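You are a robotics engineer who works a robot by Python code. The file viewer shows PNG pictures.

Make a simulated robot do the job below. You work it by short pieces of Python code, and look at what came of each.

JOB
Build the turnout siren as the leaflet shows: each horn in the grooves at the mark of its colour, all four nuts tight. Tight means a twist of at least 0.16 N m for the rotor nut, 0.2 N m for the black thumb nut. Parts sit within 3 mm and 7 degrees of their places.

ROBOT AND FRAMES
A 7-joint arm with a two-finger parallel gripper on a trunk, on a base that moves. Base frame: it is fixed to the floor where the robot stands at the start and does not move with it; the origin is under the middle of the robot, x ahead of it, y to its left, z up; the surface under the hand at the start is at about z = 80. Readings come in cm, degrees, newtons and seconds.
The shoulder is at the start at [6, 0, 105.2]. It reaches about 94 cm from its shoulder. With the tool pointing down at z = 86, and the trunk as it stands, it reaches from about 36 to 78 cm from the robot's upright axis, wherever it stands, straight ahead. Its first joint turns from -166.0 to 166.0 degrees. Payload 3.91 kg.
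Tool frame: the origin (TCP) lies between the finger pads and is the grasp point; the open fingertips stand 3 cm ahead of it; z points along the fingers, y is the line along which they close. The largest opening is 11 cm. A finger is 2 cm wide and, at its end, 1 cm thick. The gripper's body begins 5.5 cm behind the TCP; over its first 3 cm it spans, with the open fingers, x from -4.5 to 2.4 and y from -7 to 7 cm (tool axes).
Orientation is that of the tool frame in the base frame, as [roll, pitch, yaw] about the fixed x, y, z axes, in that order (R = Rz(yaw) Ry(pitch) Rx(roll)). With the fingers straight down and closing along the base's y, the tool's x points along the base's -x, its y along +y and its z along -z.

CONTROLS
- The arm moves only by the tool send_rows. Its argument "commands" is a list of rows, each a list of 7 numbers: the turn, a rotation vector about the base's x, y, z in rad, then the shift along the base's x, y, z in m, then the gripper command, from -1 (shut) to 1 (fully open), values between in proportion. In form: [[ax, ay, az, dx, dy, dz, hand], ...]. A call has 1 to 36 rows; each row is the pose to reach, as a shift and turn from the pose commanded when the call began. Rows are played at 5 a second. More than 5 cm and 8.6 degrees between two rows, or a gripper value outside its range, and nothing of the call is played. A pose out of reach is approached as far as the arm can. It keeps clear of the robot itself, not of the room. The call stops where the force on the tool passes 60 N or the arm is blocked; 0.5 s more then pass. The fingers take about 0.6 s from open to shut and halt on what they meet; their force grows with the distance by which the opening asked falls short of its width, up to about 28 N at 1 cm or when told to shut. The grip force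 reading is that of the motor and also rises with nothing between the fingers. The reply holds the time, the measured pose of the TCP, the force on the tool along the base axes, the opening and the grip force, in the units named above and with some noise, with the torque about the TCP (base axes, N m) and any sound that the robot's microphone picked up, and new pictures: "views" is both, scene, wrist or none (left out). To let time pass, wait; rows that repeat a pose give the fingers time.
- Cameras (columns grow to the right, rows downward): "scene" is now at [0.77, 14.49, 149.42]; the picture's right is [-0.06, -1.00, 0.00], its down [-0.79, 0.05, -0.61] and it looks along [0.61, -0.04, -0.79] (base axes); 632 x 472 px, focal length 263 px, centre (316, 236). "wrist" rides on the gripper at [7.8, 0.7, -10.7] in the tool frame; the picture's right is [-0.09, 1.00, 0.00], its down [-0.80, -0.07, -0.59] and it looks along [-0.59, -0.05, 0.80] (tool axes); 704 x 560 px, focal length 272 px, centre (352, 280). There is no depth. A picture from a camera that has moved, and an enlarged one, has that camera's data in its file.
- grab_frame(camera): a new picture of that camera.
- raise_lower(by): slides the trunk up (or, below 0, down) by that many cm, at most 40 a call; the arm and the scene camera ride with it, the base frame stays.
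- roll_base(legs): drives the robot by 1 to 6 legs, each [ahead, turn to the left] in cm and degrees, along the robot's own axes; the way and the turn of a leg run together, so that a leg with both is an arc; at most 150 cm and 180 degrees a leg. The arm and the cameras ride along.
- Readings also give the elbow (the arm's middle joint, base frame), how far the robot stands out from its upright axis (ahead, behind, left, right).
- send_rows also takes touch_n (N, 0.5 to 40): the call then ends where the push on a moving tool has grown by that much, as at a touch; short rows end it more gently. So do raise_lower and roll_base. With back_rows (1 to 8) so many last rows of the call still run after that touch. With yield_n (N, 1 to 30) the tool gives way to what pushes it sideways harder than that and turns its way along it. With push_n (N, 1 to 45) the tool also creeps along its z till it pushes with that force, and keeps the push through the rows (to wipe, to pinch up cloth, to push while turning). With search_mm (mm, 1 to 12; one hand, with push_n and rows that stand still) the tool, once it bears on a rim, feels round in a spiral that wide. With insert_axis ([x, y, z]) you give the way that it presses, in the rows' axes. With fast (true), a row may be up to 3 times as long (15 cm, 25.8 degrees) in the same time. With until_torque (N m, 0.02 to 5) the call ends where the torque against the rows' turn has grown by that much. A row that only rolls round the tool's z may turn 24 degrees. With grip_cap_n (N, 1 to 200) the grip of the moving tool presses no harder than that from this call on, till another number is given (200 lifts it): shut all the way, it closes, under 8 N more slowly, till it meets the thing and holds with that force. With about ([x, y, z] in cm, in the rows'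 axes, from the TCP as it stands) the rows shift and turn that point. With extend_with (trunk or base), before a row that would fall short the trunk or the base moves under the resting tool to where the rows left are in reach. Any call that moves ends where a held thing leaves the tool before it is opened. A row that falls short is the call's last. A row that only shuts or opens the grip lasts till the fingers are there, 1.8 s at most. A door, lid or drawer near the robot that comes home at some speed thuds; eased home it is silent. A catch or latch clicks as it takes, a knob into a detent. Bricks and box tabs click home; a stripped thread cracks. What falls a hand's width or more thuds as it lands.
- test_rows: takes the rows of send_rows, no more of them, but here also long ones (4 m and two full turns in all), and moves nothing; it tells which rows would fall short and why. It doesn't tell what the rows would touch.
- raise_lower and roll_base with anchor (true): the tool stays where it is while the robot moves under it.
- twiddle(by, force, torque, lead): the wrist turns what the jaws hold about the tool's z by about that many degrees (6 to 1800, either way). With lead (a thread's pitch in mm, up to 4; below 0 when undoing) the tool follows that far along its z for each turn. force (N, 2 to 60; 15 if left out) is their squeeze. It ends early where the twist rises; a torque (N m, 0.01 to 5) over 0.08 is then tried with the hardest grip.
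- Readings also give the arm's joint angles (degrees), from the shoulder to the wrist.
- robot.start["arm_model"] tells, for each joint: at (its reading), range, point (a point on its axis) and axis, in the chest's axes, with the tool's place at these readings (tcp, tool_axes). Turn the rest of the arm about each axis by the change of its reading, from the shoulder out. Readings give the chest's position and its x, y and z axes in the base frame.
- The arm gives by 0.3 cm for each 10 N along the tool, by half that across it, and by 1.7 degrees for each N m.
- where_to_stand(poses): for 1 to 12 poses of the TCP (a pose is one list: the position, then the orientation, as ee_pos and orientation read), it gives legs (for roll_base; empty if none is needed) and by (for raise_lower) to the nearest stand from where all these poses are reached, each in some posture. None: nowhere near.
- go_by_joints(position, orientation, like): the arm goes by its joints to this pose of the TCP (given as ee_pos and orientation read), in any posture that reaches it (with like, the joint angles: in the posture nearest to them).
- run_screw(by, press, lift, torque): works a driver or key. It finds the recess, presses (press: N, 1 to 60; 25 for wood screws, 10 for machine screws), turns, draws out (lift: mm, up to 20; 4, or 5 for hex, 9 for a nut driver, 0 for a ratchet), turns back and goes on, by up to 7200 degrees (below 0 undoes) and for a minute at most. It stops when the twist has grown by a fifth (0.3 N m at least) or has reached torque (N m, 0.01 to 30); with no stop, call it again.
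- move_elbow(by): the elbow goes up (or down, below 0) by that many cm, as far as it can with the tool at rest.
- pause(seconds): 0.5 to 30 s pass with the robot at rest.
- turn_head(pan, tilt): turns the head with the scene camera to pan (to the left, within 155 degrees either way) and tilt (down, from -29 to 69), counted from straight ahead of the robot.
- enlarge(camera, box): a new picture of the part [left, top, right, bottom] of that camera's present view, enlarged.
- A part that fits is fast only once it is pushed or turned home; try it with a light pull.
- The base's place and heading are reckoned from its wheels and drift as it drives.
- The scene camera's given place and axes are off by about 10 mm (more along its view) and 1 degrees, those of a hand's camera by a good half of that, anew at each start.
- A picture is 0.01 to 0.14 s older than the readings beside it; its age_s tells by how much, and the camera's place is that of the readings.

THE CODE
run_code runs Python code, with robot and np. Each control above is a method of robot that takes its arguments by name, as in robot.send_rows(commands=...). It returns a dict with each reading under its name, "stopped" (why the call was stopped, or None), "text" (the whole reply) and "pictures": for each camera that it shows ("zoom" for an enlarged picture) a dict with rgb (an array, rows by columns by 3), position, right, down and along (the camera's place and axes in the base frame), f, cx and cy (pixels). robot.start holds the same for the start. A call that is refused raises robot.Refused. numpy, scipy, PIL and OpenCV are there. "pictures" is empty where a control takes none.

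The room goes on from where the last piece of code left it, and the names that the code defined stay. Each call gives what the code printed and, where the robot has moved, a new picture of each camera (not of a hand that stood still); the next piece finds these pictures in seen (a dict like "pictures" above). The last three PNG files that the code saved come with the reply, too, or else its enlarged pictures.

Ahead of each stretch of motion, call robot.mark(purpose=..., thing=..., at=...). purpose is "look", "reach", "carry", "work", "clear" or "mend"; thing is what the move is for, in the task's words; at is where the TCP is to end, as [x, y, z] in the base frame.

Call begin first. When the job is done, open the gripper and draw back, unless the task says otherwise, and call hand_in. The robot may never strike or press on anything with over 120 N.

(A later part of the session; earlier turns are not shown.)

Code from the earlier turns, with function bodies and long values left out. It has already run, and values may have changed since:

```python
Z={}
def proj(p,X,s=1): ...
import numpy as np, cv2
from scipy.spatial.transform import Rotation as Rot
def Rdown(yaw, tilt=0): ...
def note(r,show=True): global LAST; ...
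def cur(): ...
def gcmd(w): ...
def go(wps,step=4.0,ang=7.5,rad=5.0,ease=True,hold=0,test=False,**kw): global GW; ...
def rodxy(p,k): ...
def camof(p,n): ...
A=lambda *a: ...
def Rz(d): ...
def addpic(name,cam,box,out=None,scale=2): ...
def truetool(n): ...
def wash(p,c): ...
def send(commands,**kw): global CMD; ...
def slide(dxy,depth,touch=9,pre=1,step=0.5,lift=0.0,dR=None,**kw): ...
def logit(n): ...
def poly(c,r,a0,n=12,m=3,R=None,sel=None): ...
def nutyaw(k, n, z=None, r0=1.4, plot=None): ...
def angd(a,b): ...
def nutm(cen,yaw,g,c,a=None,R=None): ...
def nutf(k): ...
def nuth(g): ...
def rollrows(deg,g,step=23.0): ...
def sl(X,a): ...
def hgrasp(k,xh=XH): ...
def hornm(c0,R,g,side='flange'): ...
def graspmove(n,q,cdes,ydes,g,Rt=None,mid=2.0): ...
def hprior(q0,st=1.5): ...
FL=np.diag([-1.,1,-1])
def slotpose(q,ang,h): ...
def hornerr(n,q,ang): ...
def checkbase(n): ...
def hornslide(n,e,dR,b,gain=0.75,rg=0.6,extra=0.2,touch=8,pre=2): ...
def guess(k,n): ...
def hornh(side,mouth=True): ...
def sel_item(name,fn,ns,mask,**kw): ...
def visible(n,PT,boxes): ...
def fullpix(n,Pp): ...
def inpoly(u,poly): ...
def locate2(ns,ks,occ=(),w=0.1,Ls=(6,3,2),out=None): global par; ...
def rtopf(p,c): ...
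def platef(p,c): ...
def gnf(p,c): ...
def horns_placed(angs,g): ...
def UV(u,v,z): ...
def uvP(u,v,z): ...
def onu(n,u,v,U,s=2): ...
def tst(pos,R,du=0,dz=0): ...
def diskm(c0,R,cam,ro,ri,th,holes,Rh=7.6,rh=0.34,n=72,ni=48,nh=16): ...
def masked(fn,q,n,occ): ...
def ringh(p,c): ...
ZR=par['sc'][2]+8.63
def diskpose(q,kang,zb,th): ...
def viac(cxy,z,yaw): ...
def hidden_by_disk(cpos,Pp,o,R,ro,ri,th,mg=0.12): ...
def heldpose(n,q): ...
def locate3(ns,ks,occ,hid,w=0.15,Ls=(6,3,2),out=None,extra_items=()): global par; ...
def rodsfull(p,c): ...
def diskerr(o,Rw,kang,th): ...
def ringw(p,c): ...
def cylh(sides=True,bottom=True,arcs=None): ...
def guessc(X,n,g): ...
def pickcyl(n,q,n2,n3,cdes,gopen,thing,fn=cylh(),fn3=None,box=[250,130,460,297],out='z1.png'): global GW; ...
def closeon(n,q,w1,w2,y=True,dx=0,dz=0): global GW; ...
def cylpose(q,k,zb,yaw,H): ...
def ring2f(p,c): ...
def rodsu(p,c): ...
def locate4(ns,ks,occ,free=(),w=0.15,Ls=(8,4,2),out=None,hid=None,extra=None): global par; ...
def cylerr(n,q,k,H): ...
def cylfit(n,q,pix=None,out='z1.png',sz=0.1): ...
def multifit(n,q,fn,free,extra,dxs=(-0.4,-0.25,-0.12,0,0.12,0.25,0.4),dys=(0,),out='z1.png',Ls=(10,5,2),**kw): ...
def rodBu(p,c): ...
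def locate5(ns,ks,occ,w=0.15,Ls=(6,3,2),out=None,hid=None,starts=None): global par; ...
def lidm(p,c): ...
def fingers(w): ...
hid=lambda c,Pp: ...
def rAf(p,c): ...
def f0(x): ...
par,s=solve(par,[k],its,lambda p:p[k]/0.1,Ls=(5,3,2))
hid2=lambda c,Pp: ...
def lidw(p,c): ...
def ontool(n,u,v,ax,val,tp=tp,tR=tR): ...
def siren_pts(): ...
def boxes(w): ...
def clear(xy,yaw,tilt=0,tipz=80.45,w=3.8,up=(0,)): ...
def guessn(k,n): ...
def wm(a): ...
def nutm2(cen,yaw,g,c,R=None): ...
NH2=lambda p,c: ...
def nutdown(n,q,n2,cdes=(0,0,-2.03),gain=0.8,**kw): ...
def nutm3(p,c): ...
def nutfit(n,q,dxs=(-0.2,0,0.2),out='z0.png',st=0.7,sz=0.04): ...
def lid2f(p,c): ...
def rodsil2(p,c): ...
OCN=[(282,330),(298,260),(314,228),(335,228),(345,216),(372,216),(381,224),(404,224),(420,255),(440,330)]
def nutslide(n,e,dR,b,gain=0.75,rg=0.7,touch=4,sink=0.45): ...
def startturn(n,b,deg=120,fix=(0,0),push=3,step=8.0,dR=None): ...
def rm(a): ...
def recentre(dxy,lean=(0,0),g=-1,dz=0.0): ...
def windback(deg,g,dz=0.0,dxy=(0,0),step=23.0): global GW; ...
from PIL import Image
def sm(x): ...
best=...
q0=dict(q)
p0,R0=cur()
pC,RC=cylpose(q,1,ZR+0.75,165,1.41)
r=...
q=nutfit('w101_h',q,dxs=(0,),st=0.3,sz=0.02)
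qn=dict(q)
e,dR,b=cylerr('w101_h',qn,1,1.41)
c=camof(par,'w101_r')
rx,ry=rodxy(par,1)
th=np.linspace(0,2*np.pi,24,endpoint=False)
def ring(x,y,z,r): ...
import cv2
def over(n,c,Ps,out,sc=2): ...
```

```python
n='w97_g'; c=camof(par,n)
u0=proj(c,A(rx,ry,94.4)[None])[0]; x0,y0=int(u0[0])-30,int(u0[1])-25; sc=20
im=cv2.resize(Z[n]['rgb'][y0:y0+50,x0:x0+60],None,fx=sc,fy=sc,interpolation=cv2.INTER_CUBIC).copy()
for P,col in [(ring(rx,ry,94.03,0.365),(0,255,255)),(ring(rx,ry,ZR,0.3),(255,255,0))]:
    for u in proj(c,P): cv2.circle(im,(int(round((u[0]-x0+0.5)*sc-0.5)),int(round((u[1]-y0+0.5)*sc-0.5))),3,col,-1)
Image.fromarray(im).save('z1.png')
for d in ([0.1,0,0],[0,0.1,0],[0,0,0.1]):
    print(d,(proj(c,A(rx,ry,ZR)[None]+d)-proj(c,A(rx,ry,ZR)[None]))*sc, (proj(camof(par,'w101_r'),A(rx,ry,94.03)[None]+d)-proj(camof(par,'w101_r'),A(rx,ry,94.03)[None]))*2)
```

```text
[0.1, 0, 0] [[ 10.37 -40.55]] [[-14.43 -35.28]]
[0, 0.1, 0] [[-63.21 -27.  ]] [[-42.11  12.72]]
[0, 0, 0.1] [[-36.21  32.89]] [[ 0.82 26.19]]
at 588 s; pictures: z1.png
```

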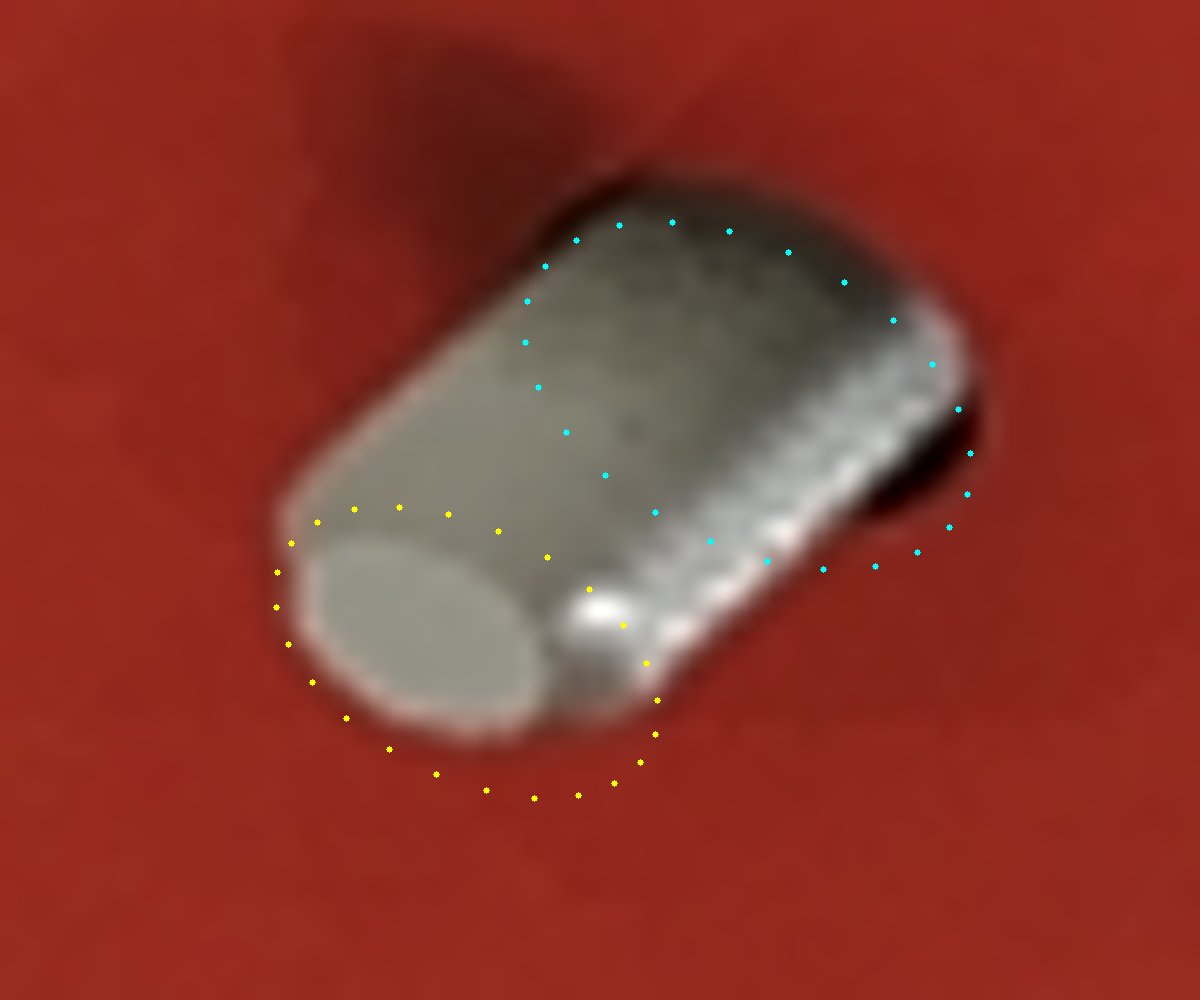

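```python
OFC=A(0.08,0.025,0)
p=cur()[0]
robot.mark(purpose='carry',thing='black thumb nut',at=[float(p[0]+0.15),float(p[1]-0.07),float(p[2]-1.05)])
r=nutslide('w101_h',e-OFC,dR,b,gain=0.75,sink=0.42)
addpic('w102_h','wrist',[280,180,440,307]); addpic('w102_g','wrist',[230,60,610,362])
locate5(['w102_g','w102_h'],('lid2',),[OCN],w=0.1,out='z1.png')
q=nutfit('w102_h',qn,dxs=(0,),st=0.3,sz=0.02); print(q)
e,dR,b=cylerr('w102_h',qn,1,1.41); print(e-OFC)
```

```text
shift [ 0.14 -0.05  0.  ] turn [-0.17  0.04  0.  ]
t 589.8 stopped: stopped in row 6: the force on the tool changed by as much as was asked; the commanded pose now lies on the row's line, as far along as the tool got pos [51.1, 35.61, 97.97] ori [-179.4, 11.0, -14.9] F [0.3, 2.6, 0.4] T [0.1, 0.04, -0.04] open 2.44 ff 28.2
   > joints allow a turn about the tool's z of: [360.0, -100.0]
   > stopped in row 6: the force on the tool changed by as much as was asked; the commanded pose now lies on the row's line, as far along as the tool got
   at [51.03 35.67 98.03] moved [ 0.37 -0.14 -0.9 ]
lid2/w102_g 27/28/32 0.14; lid2/w102_h 6/6/6 0.25
n_w102 [-0.13  0.01 -0.01  0.02 -0.04 -0.02] [0.03 0.03 0.03 0.09 0.09 0.1 ]
w102_h inliers 27 / 36 {'c': [0.035, -0.002, -2.099], 't': [0.029, 11.349], 'y': [-9.539]}
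{'c': array([ 0.03, -0.  , -2.1 ]), 't': array([ 0.03, 11.35]), 'y': array([-9.54]), 'g': array([0.33, 1.31, 0.93, 0.03]), 'fit': array([0.75])}
bore foot from rod tip [ 0.18 -0.02 -0.26] lean [ 0.04 -0.42]
[ 0.1  -0.04 -0.26]
at 590 s; pictures: scene, wrist, z1.png, z0.png
```

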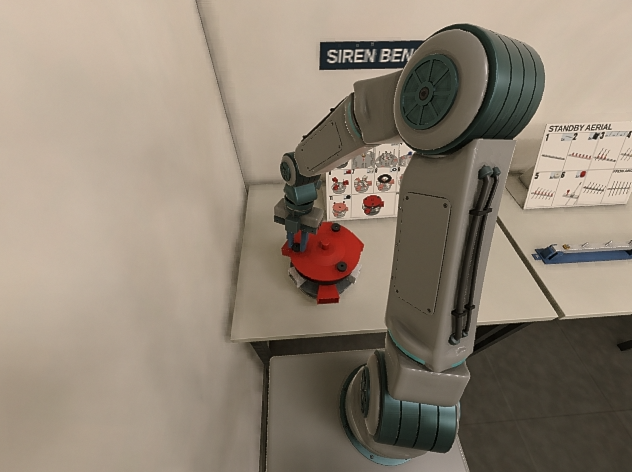

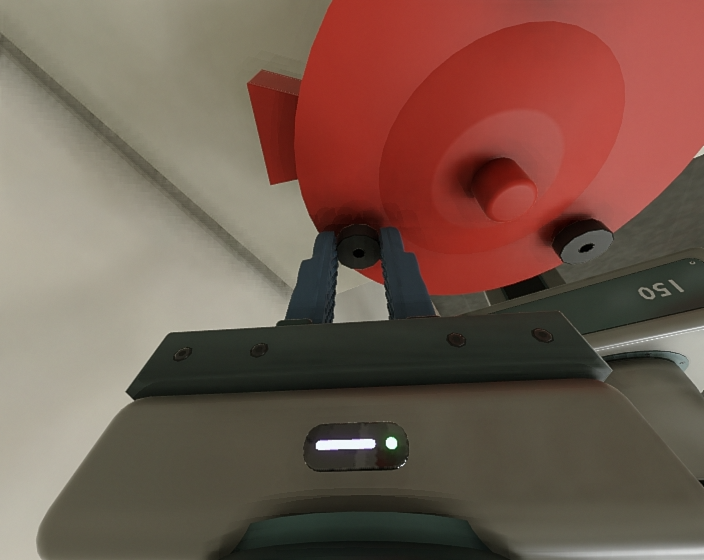

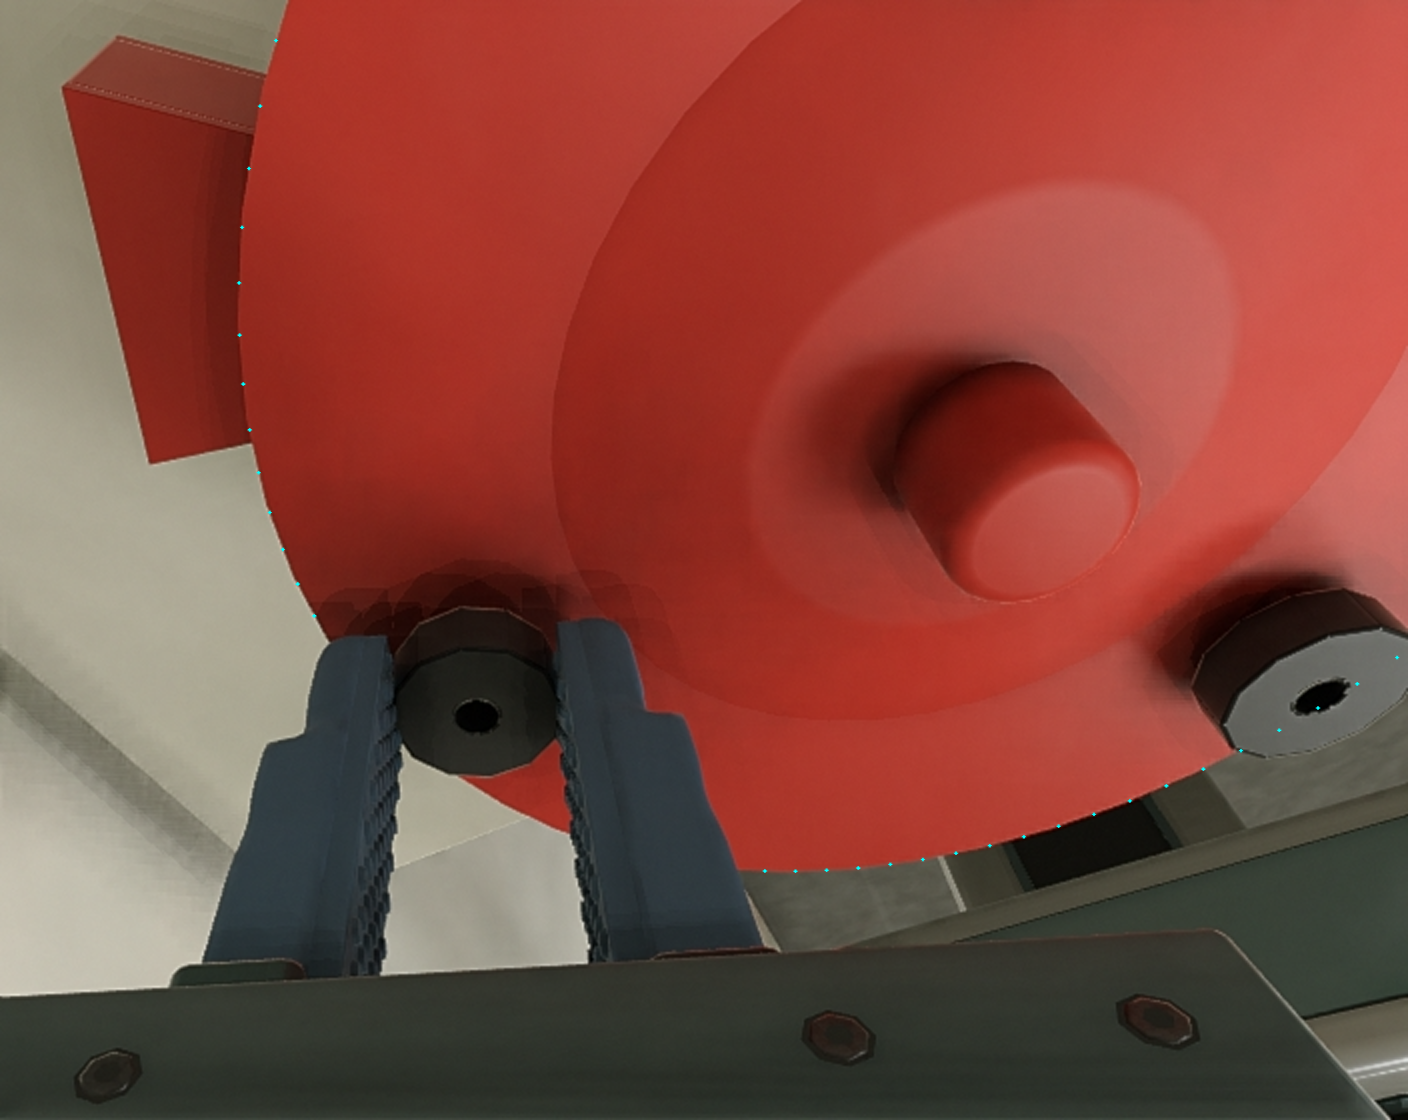

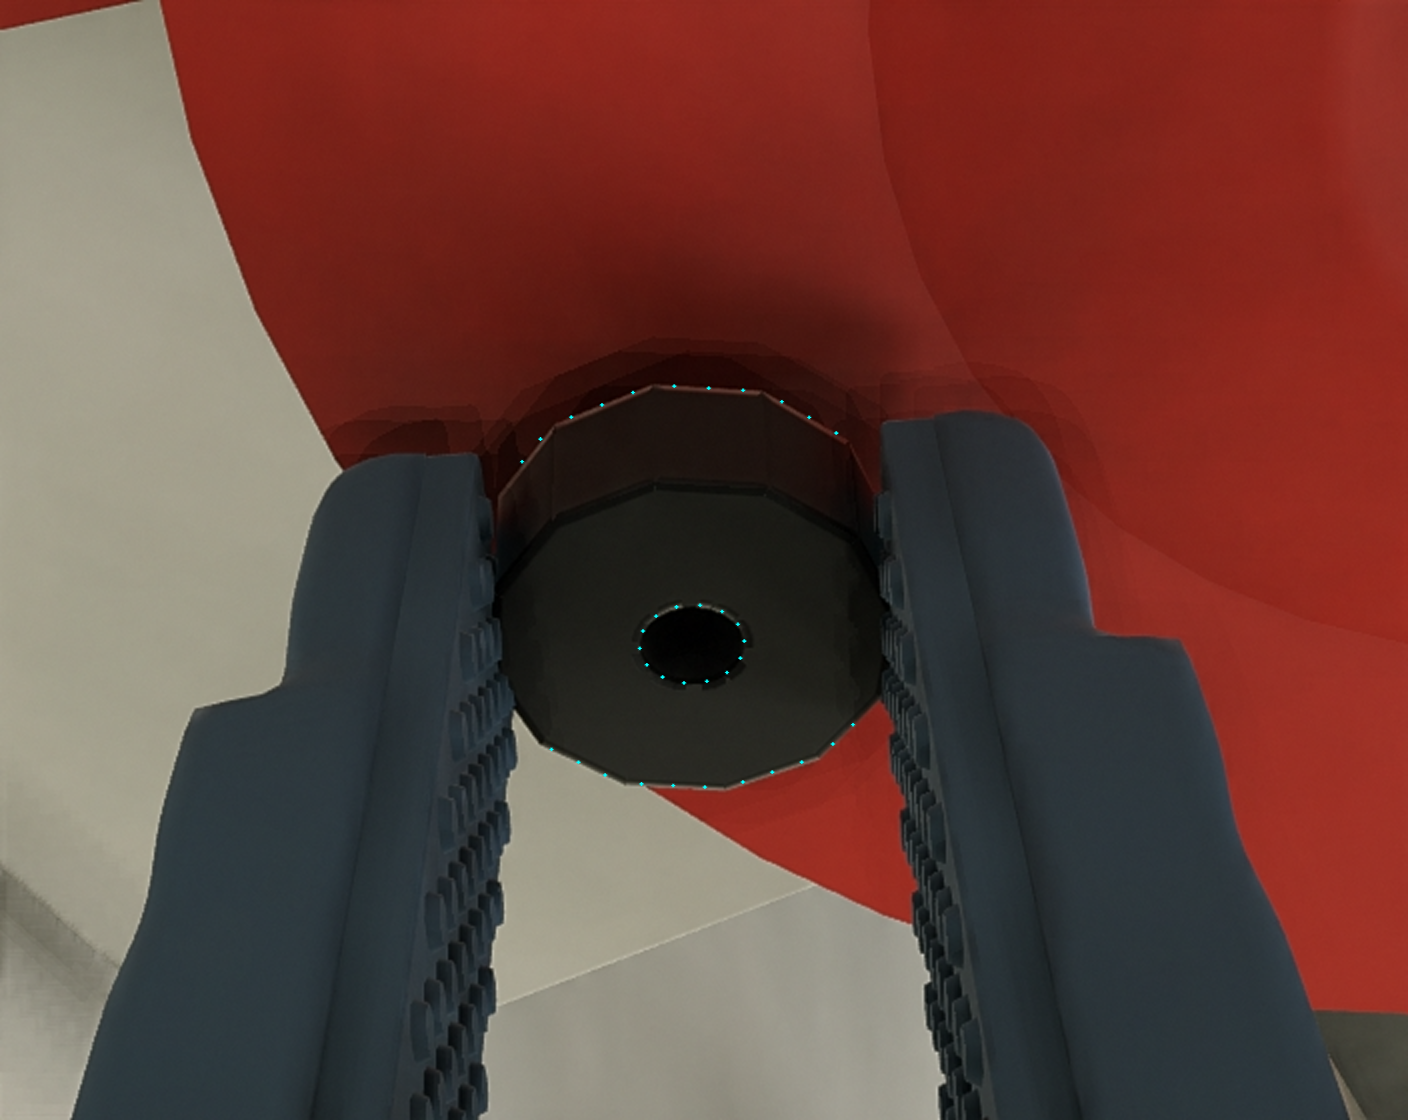

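```python
qn['c']=A(0.05,0.0,-2.1); qn['t']=A(0.05,11.0); qn['y']=q['y']
e,dR,b=cylerr('w102_h',qn,1,1.41)
def startturn2(n,b,deg=120,fix=(0,0),push=3,step=8.0,**kw):
    tp,tR=truetool(n); a=(b-tp); N=int(np.ceil(deg/step))+1; w=np.ones(N); w[0]=0.5; w[-1]=0.5; th=np.cumsum(w)/w.sum()*deg; rows=[]
    for i,t in enumerate(th):
        Rr=Rz(-t); f=min(1,(i+1)/3); d=a-Rr@a+f*A(fix[0],fix[1],0)
        rows.append([0,0,float(-np.radians(t)),float(d[0])/100,float(d[1])/100,0,-1])
    p0=cur()[0]; r=send(rows,push_n=push,until_torque=0.15,**kw); note(r); print('moved',cur()[0]-p0,'asked',d,r['joint angles']); return r
p=cur()[0]
robot.mark(purpose='work',thing='black thumb nut',at=[float(b[0]),float(b[1]),float(p[2]-0.5)])
try:
    r=startturn2('w102_h',b,125,fix=(-0.02,0.04),insert_axis=[0,0,-1])
except robot.Refused as ex:
    print('refused',ex)
    r=startturn2('w102_h',b,125,fix=(-0.02,0.04))
addpic('w103_h','wrist',[280,180,440,307]); addpic('w103_g','wrist',[130,20,560,362])
locate5(['w103_g','w103_h'],('lid2',),[OCN],w=0.1,out='z1.png')
q=nutfit('w103_h',qn,dxs=(0,),st=0.5,sz=0.03); print(q)
e,dR,b=cylerr('w103_h',q,1,1.41); print(e-OFC)
```

```text
bore foot from rod tip [ 0.15 -0.01 -0.27] lean [-0.17 -0.42]
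t 593.6 stopped: None pos [49.98, 35.48, 97.93] ori [-179.9, 10.7, -140.0] F [-5.8, 0.3, 1.2] T [0.03, 0.17, 0.06] open 2.44 ff 27.8
   > joints allow a turn about the tool's z of: [240.0, -230.0]
moved [-1.06 -0.25 -0.09] asked [-0.8  -0.08  0.  ] [-19.4, 14.5, 2.2, 131.2, 2.2, 23.6, -10.1]
lid2/w103_g 27/30/32 0.19; lid2/w103_h 5/5/6 0.33
n_w103 [ 0.08  0.16  0.06 -0.06  0.03 -0.01] [0.03 0.03 0.03 0.09 0.09 0.09]
w103_h inliers 31 / 36 {'c': [0.062, 0.006, -2.122], 't': [0.33, 11.997], 'y': [-10.426]}
{'c': array([ 0.06,  0.01, -2.12]), 't': array([ 0.33, 12.  ]), 'y': array([-10.43]), 'g': array([0.33, 1.31, 0.93, 0.03]), 'fit': array([0.86])}
bore foot from rod tip [-0.14 -0.08 -0.29] lean [1.09 0.5 ]
[-0.22 -0.1  -0.29]
at 594 s; pictures: scene, wrist, z1.png, z0.png
```

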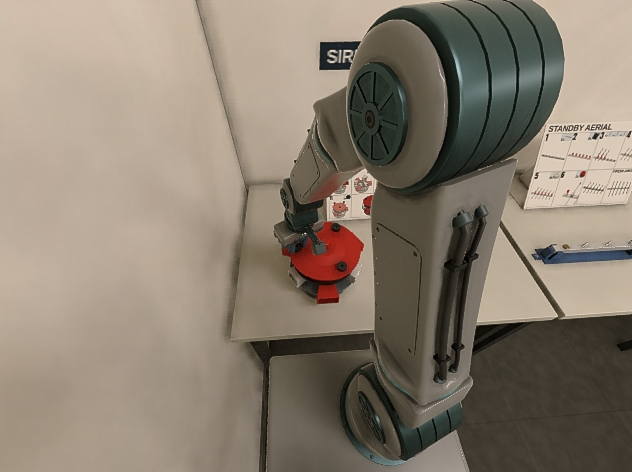

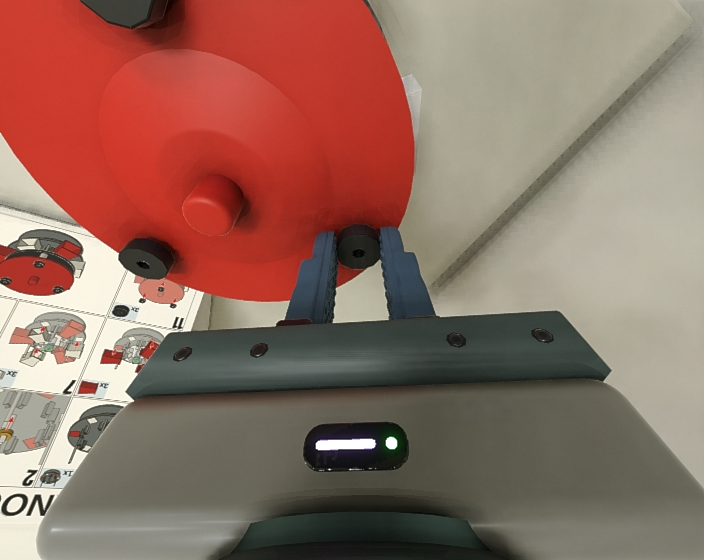

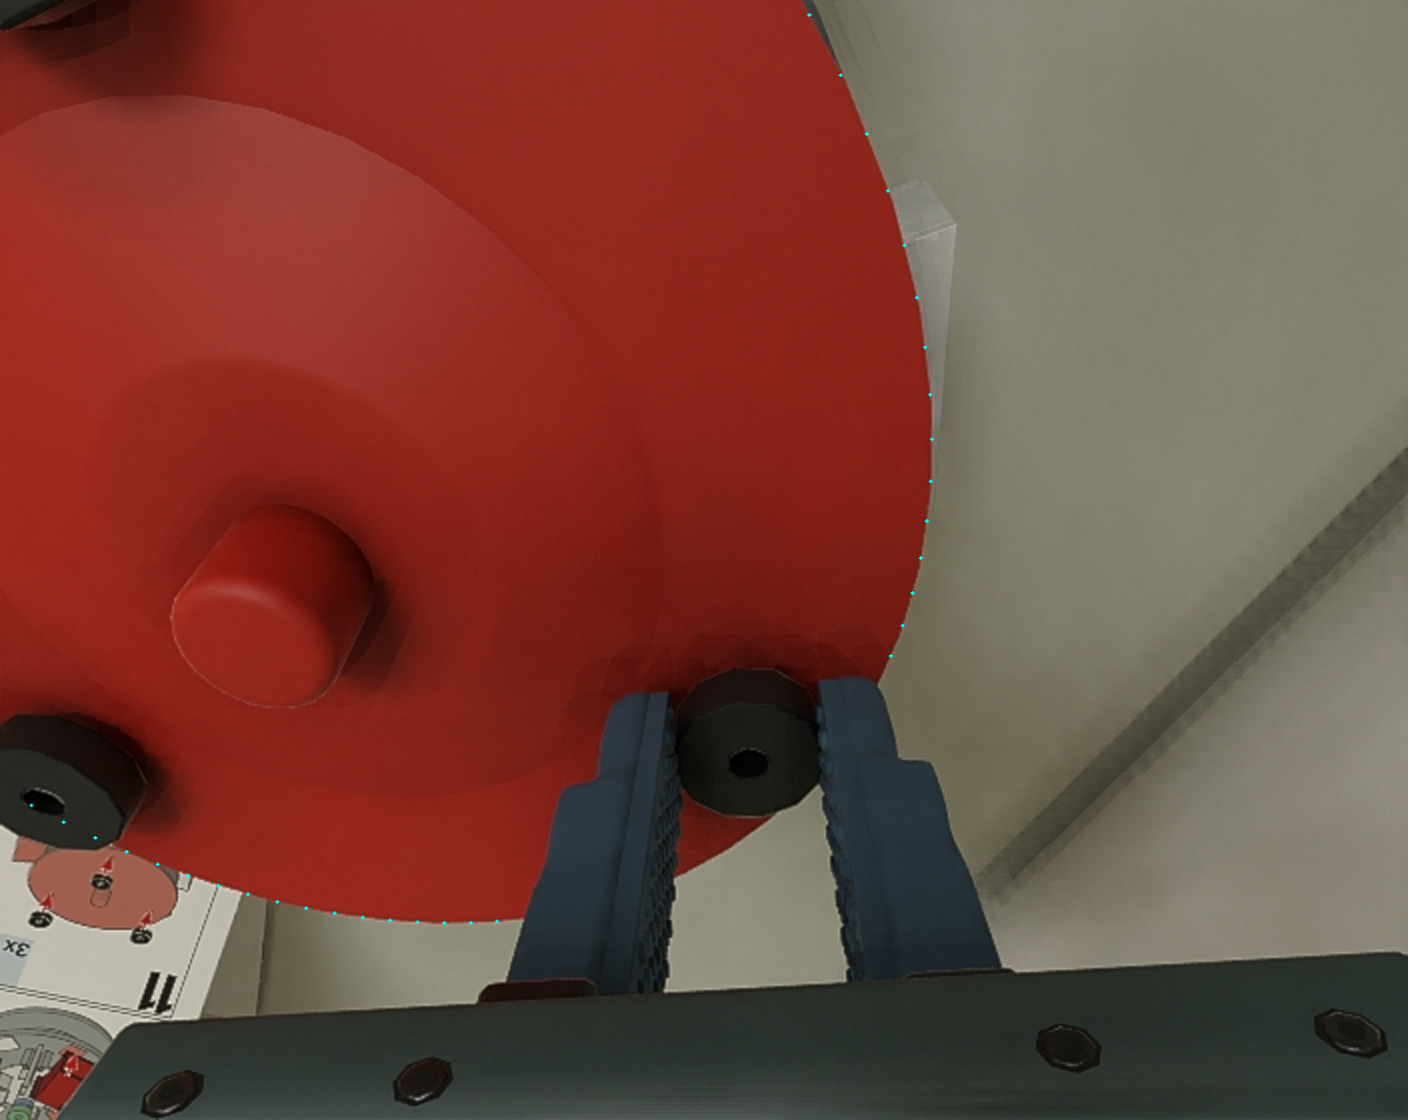

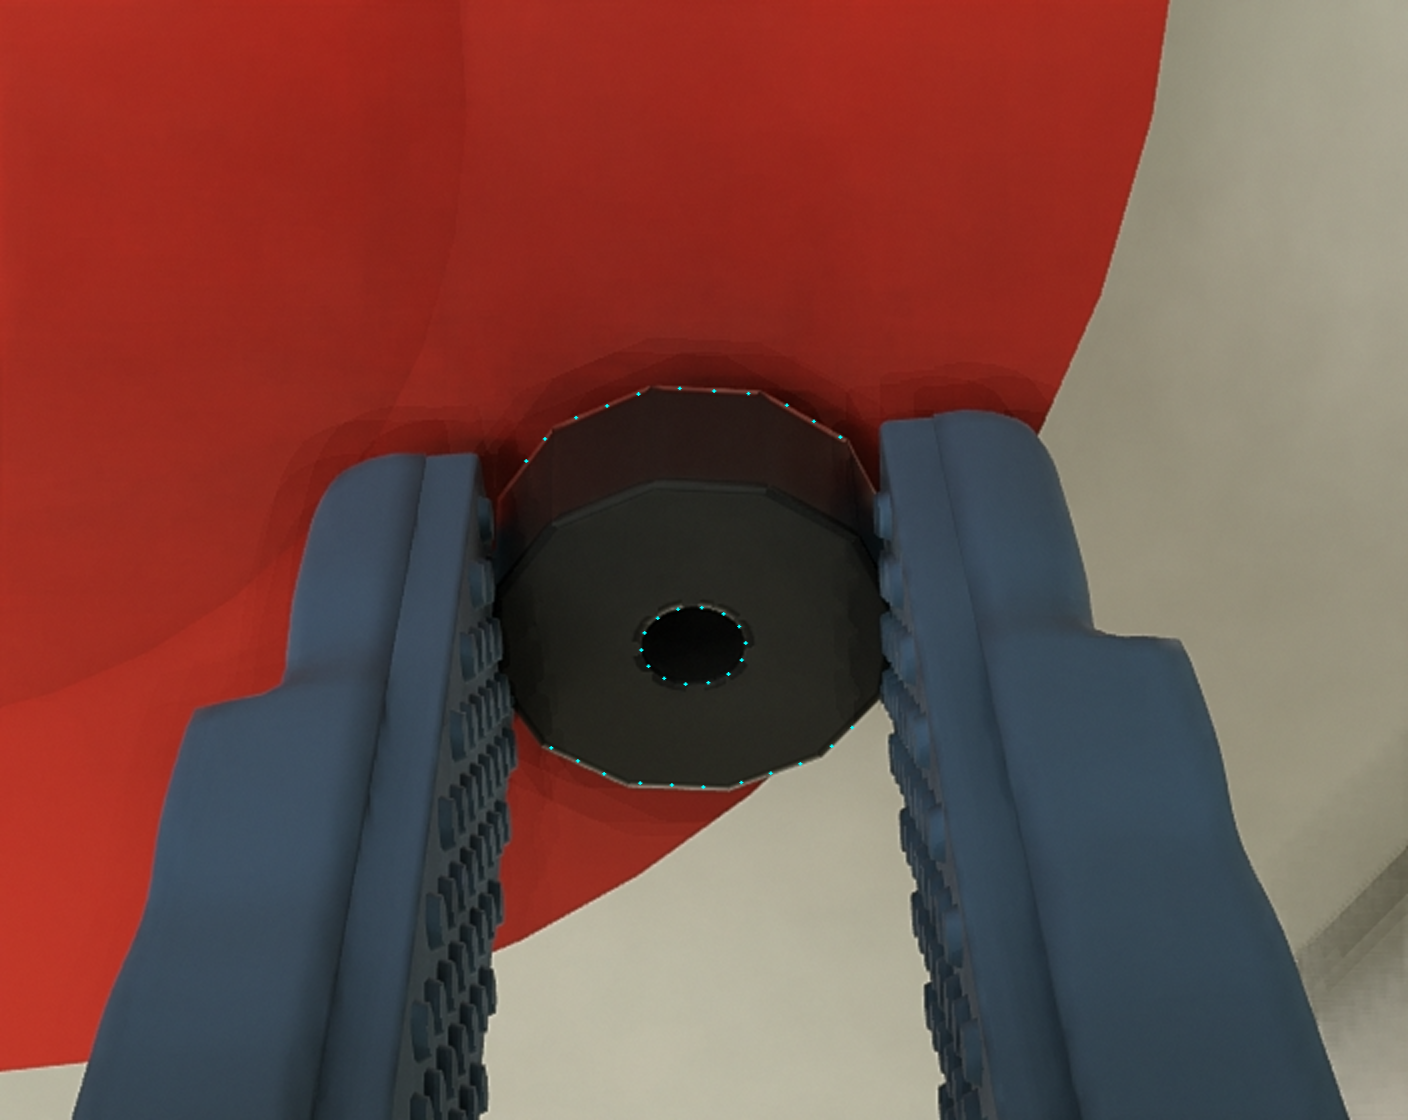

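```python
p0,R0=cur(); Rf=R0@FL
top=p0+Rf@A(0.06,0.0,-2.12); print('nut top by readings',top,'model',rodxy(par,1))
Rn=Rdown(40.0); pn=A(top[0]-0.05,top[1],top[2]+2.03)
robot.mark(purpose='work',thing='black thumb nut',at=[float(x) for x in pn])
rv=Rot.from_matrix(Rn@R0.T).as_rotvec(); print(np.degrees(rv), pn-p0)
rows=[[0,0,0,-0.0005,0,0,gcmd(3.5)]]
for f in (0.3,0.7,1.0,1.0):
    rows.append([*map(float,rv*f),*map(float,(A(-0.05,0,0)*(1-f)+(pn-p0)*f)/100),gcmd(3.5)])
r=send(rows,touch_n=8); note(r); GW=3.5; print(cur()[0]-pn)
addpic('w104_h','wrist',[280,180,440,307]); addpic('w104_g','wrist',[130,20,560,362])
locate5(['w104_g','w104_h'],('lid2',),[OCN],w=0.1,out='z1.png')
def freefit(n,q,cz=-2.03,ys=(-10,0,10)):
    q0=dict(q); tp,tR=truetool(n); M=tR.T; q0['c']=A(0,0,cz)
    q0['t']=np.degrees(Rot.from_matrix(M@Rz(-np.degrees(np.arctan2(M[1,0],M[0,0])))).as_rotvec()[:2]); best=None
    for y0 in ys:
        q0['y']=A(y0)
        q1=multifit(n,q0,NH2,['c','y'],lambda p:A((p['c'][2]-cz)/0.05),dxs=(-0.15,0,0.15),dys=(-0.15,0,0.15),gam=0.6,out='z0.png')
        if best is None or q1['fit'][0]>best['fit'][0]: best=q1
    return multifit(n,best,NH2,['c','y'],lambda p:A((p['c'][2]-cz)/0.05),dxs=(0,),dys=(0,),gam=0.6,out='z0.png')
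qq=freefit('w104_h',q,cz=float(top[2]-cur()[0][2]))
e,dR,b=cylerr('w104_h',qq,1,1.41)
```

```text
nut top by readings [50.31 35.72 95.87] model [50.5  35.95]
[-6.93  8.27 -0.15] [ 0.3   0.29 -0.04]
t 596.3 stopped: None pos [50.58, 35.7, 97.97] ori [-179.6, 0.0, -140.2] F [-0.4, 0.0, -0.4] T [-0.01, -0.01, -0.01] open 3.55 ff 0.1
   > joints allow a turn about the tool's z of: [240.0, -220.0]
[ 0.5   0.01 -0.03]
lid2/w104_g 27/28/32 0.13; lid2/w104_h 4/4/4 0.38
n_w104 [ 0.09  0.1  -0.04 -0.02  0.02 -0.01] [0.03 0.03 0.02 0.09 0.09 0.1 ]
w104_h inliers 47 / 50 {'c': [-0.103, 0.257, -2.174], 'y': [-8.896]}
w104_h inliers 47 / 50 {'c': [-0.102, 0.257, -2.175], 'y': [-8.829]}
w104_h inliers 47 / 50 {'c': [-0.102, 0.257, -2.174], 'y': [21.158]}
w104_h inliers 47 / 50 {'c': [-0.103, 0.257, -2.174], 'y': [-8.905]}
bore foot from rod tip [ 0.02  0.02 -0.46] lean [0. 0.]
at 596 s; pictures: scene, wrist, z1.png, z0.png
```

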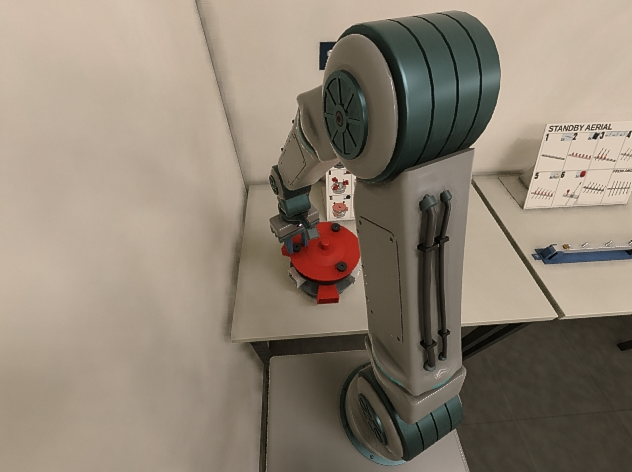

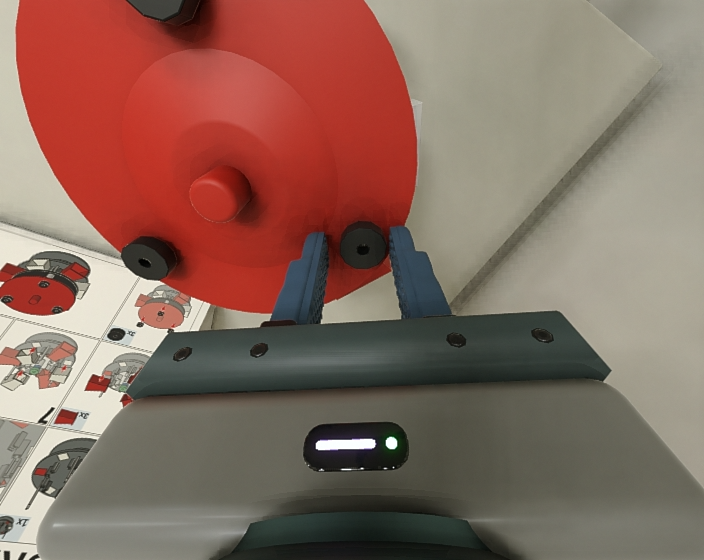

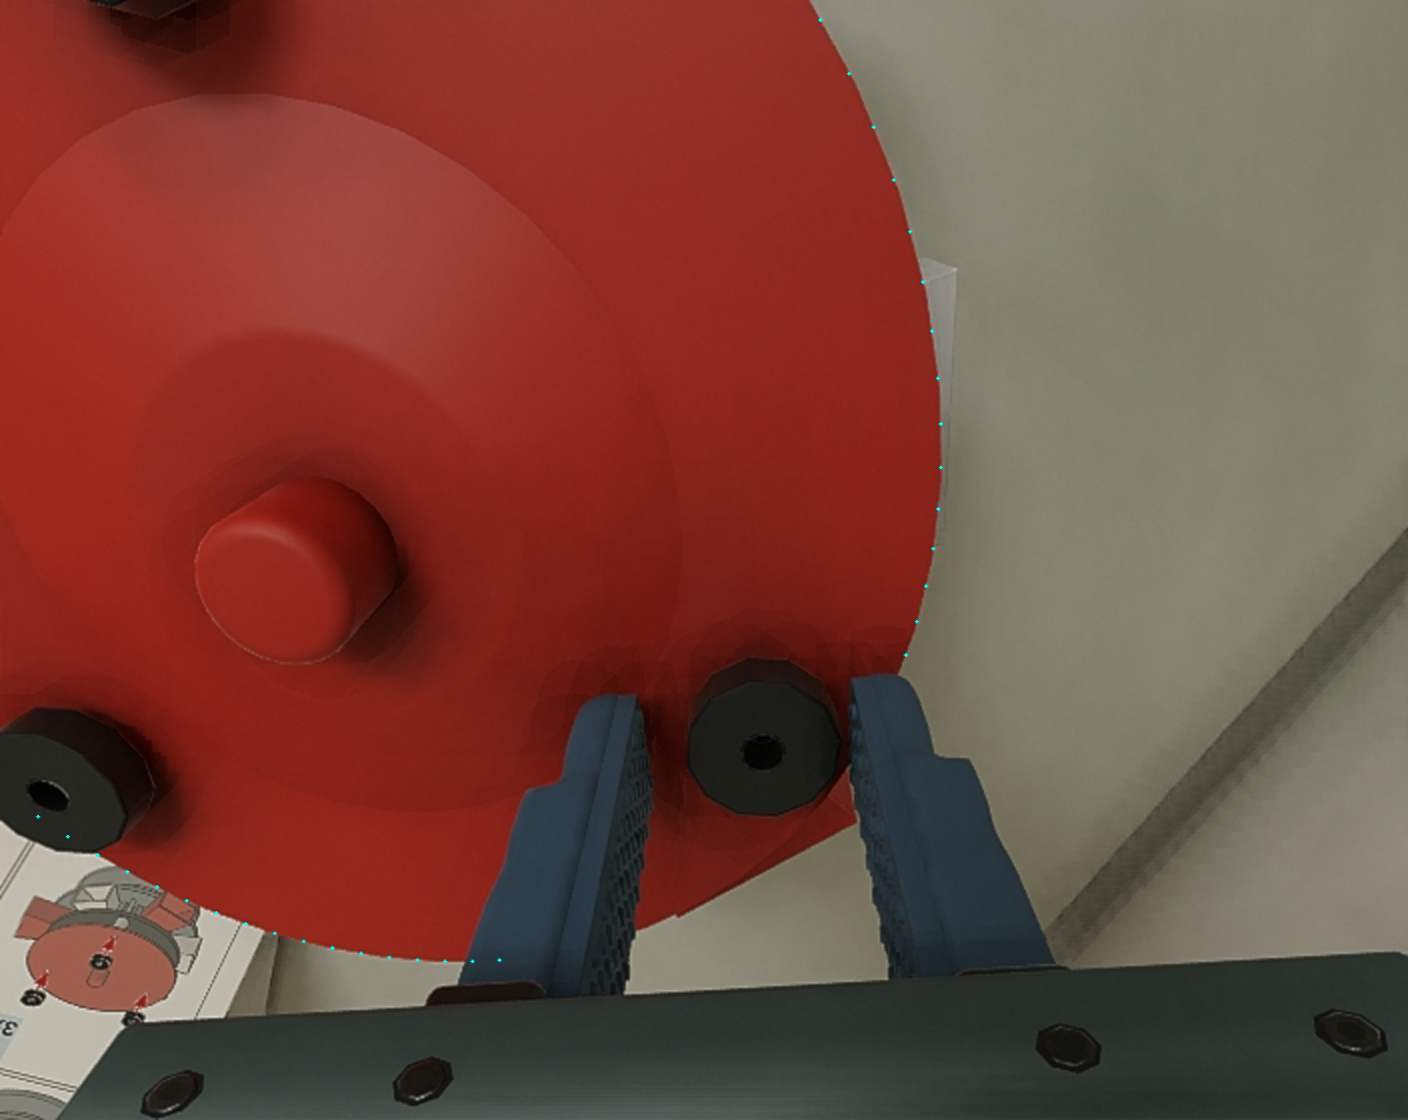

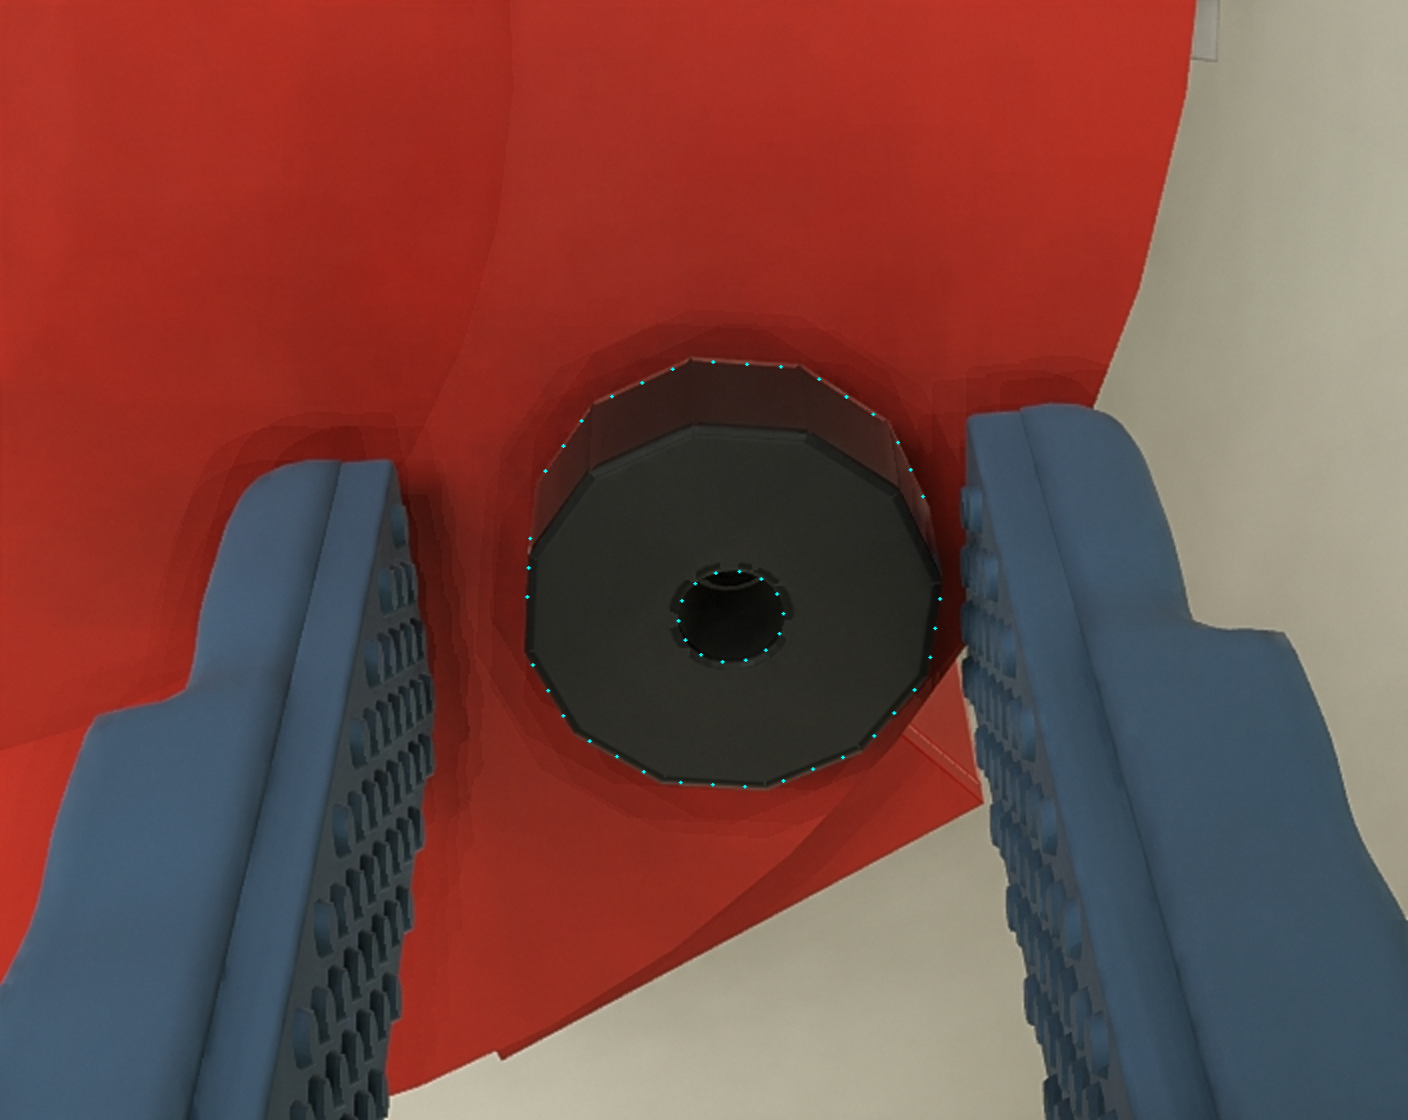

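```python
closeon('w104_h',qq,3.3,2.9,dx=-0.06,dz=-0.1)
print(cur()[0])
```

```text
t 597.4 stopped: None pos [50.41, 35.92, 97.73] ori [-179.6, 0.0, -140.2] F [1.0, -0.1, -0.1] T [0.02, 0.01, -0.01] open 2.41 ff 27.7
   > mean force: [0.05, -0.1, 0.15]
   > joints allow a turn about the tool's z of: [240.0, -220.0]
[50.47 35.92 97.75]
at 597 s; pictures: scene, wrist
```

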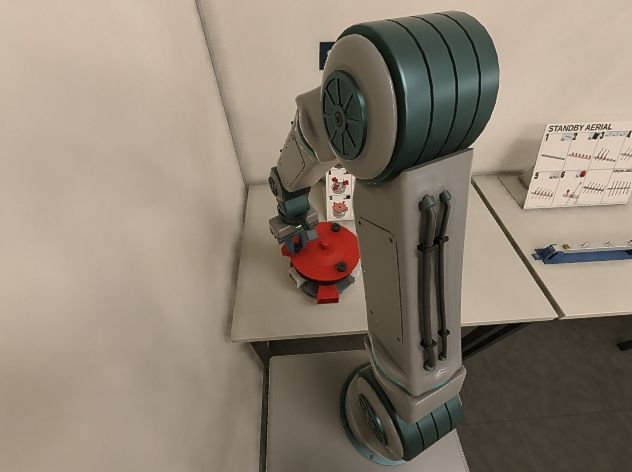

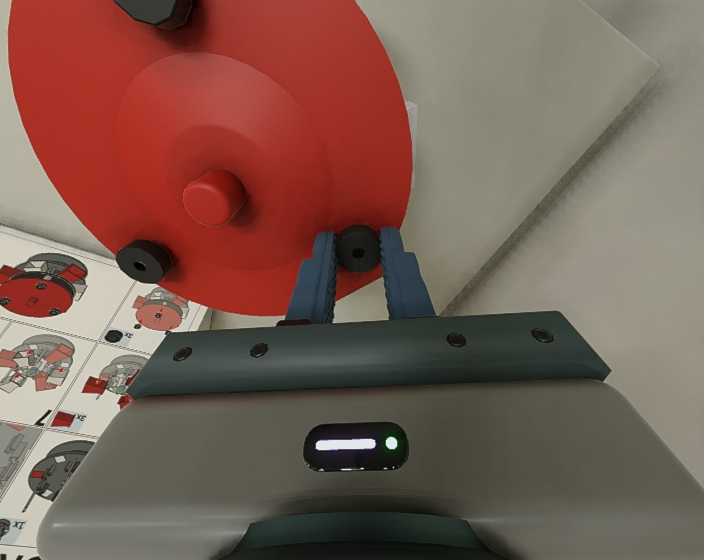

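```python
p=cur()[0]
robot.mark(purpose='work',thing='black thumb nut',at=[float(p[0]),float(p[1]),float(p[2]-0.4)])
r=robot.twiddle(by=1800,force=15,torque=0.28,lead=1.0)
print(r['text']); GW=r['opening']
addpic('w105_h','wrist',[280,180,440,307]); addpic('w105_g','wrist',[130,20,560,362])
locate5(['w105_g','w105_h'],('lid2',),[OCN],w=0.1,out='z1.png')
qq=freefit('w105_h',qq,cz=-2.0,ys=(-8,))
e,dR,b=cylerr('w105_h',qq,1,1.41); print(b,truetool('w105_h')[0])
```

```text
time: 664.3
ee_pos: [50.39, 36.0, 97.27]
orientation: [-179.7, 0.5, -0.6]
wrist_force: [-0.3, 0.6, -0.1]
mean force: [-0.07, -0.02, -0.19]
wrist_torque: [0.01, 0.02, -0.04]
opening: 3.84
finger_force: 0.0
joint angles: [-73.1, 35.4, -63.4, 123.3, 44.2, 48.9, 172.8]
elbow: [22.67, 36.94, 139.27]
trunk travel left (down, up): [-53.6, 7.4]
robot x, y, heading: [10.52, 13.0, 10.0]
stands out: [53.6, 25.7, 29.1, 25.8]
chest position: [10.52, 13.01, 108.96]
chest axes: [[0.984, 0.1784, 0.0], [-0.1784, 0.984, -0.0002], [0.0, 0.0002, 1.0]]
head pan, tilt: [-3.5, 52.1]
fingers rolled: 1300.0
strokes: 8
lid2/w105_g 15/15/15 0.12; lid2/w105_h 4/4/4 0.42
n_w105 [-0.06  0.01 -0.06 -0.   -0.01 -0.01] [0.03 0.04 0.07 0.1  0.1  0.1 ]
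w105_h inliers 37 / 50 {'c': [-0.14, 0.018, -1.821], 'y': [-7.036]}
w105_h inliers 35 / 50 {'c': [-0.14, 0.018, -1.821], 'y': [-7.045]}
bore foot from rod tip [ 0.07  0.01 -0.69] lean [-0. -0.]
[50.57 35.96 94.15] [50.45 35.98 97.38]
at 664 s; pictures: scene, wrist, z1.png, z0.png
```

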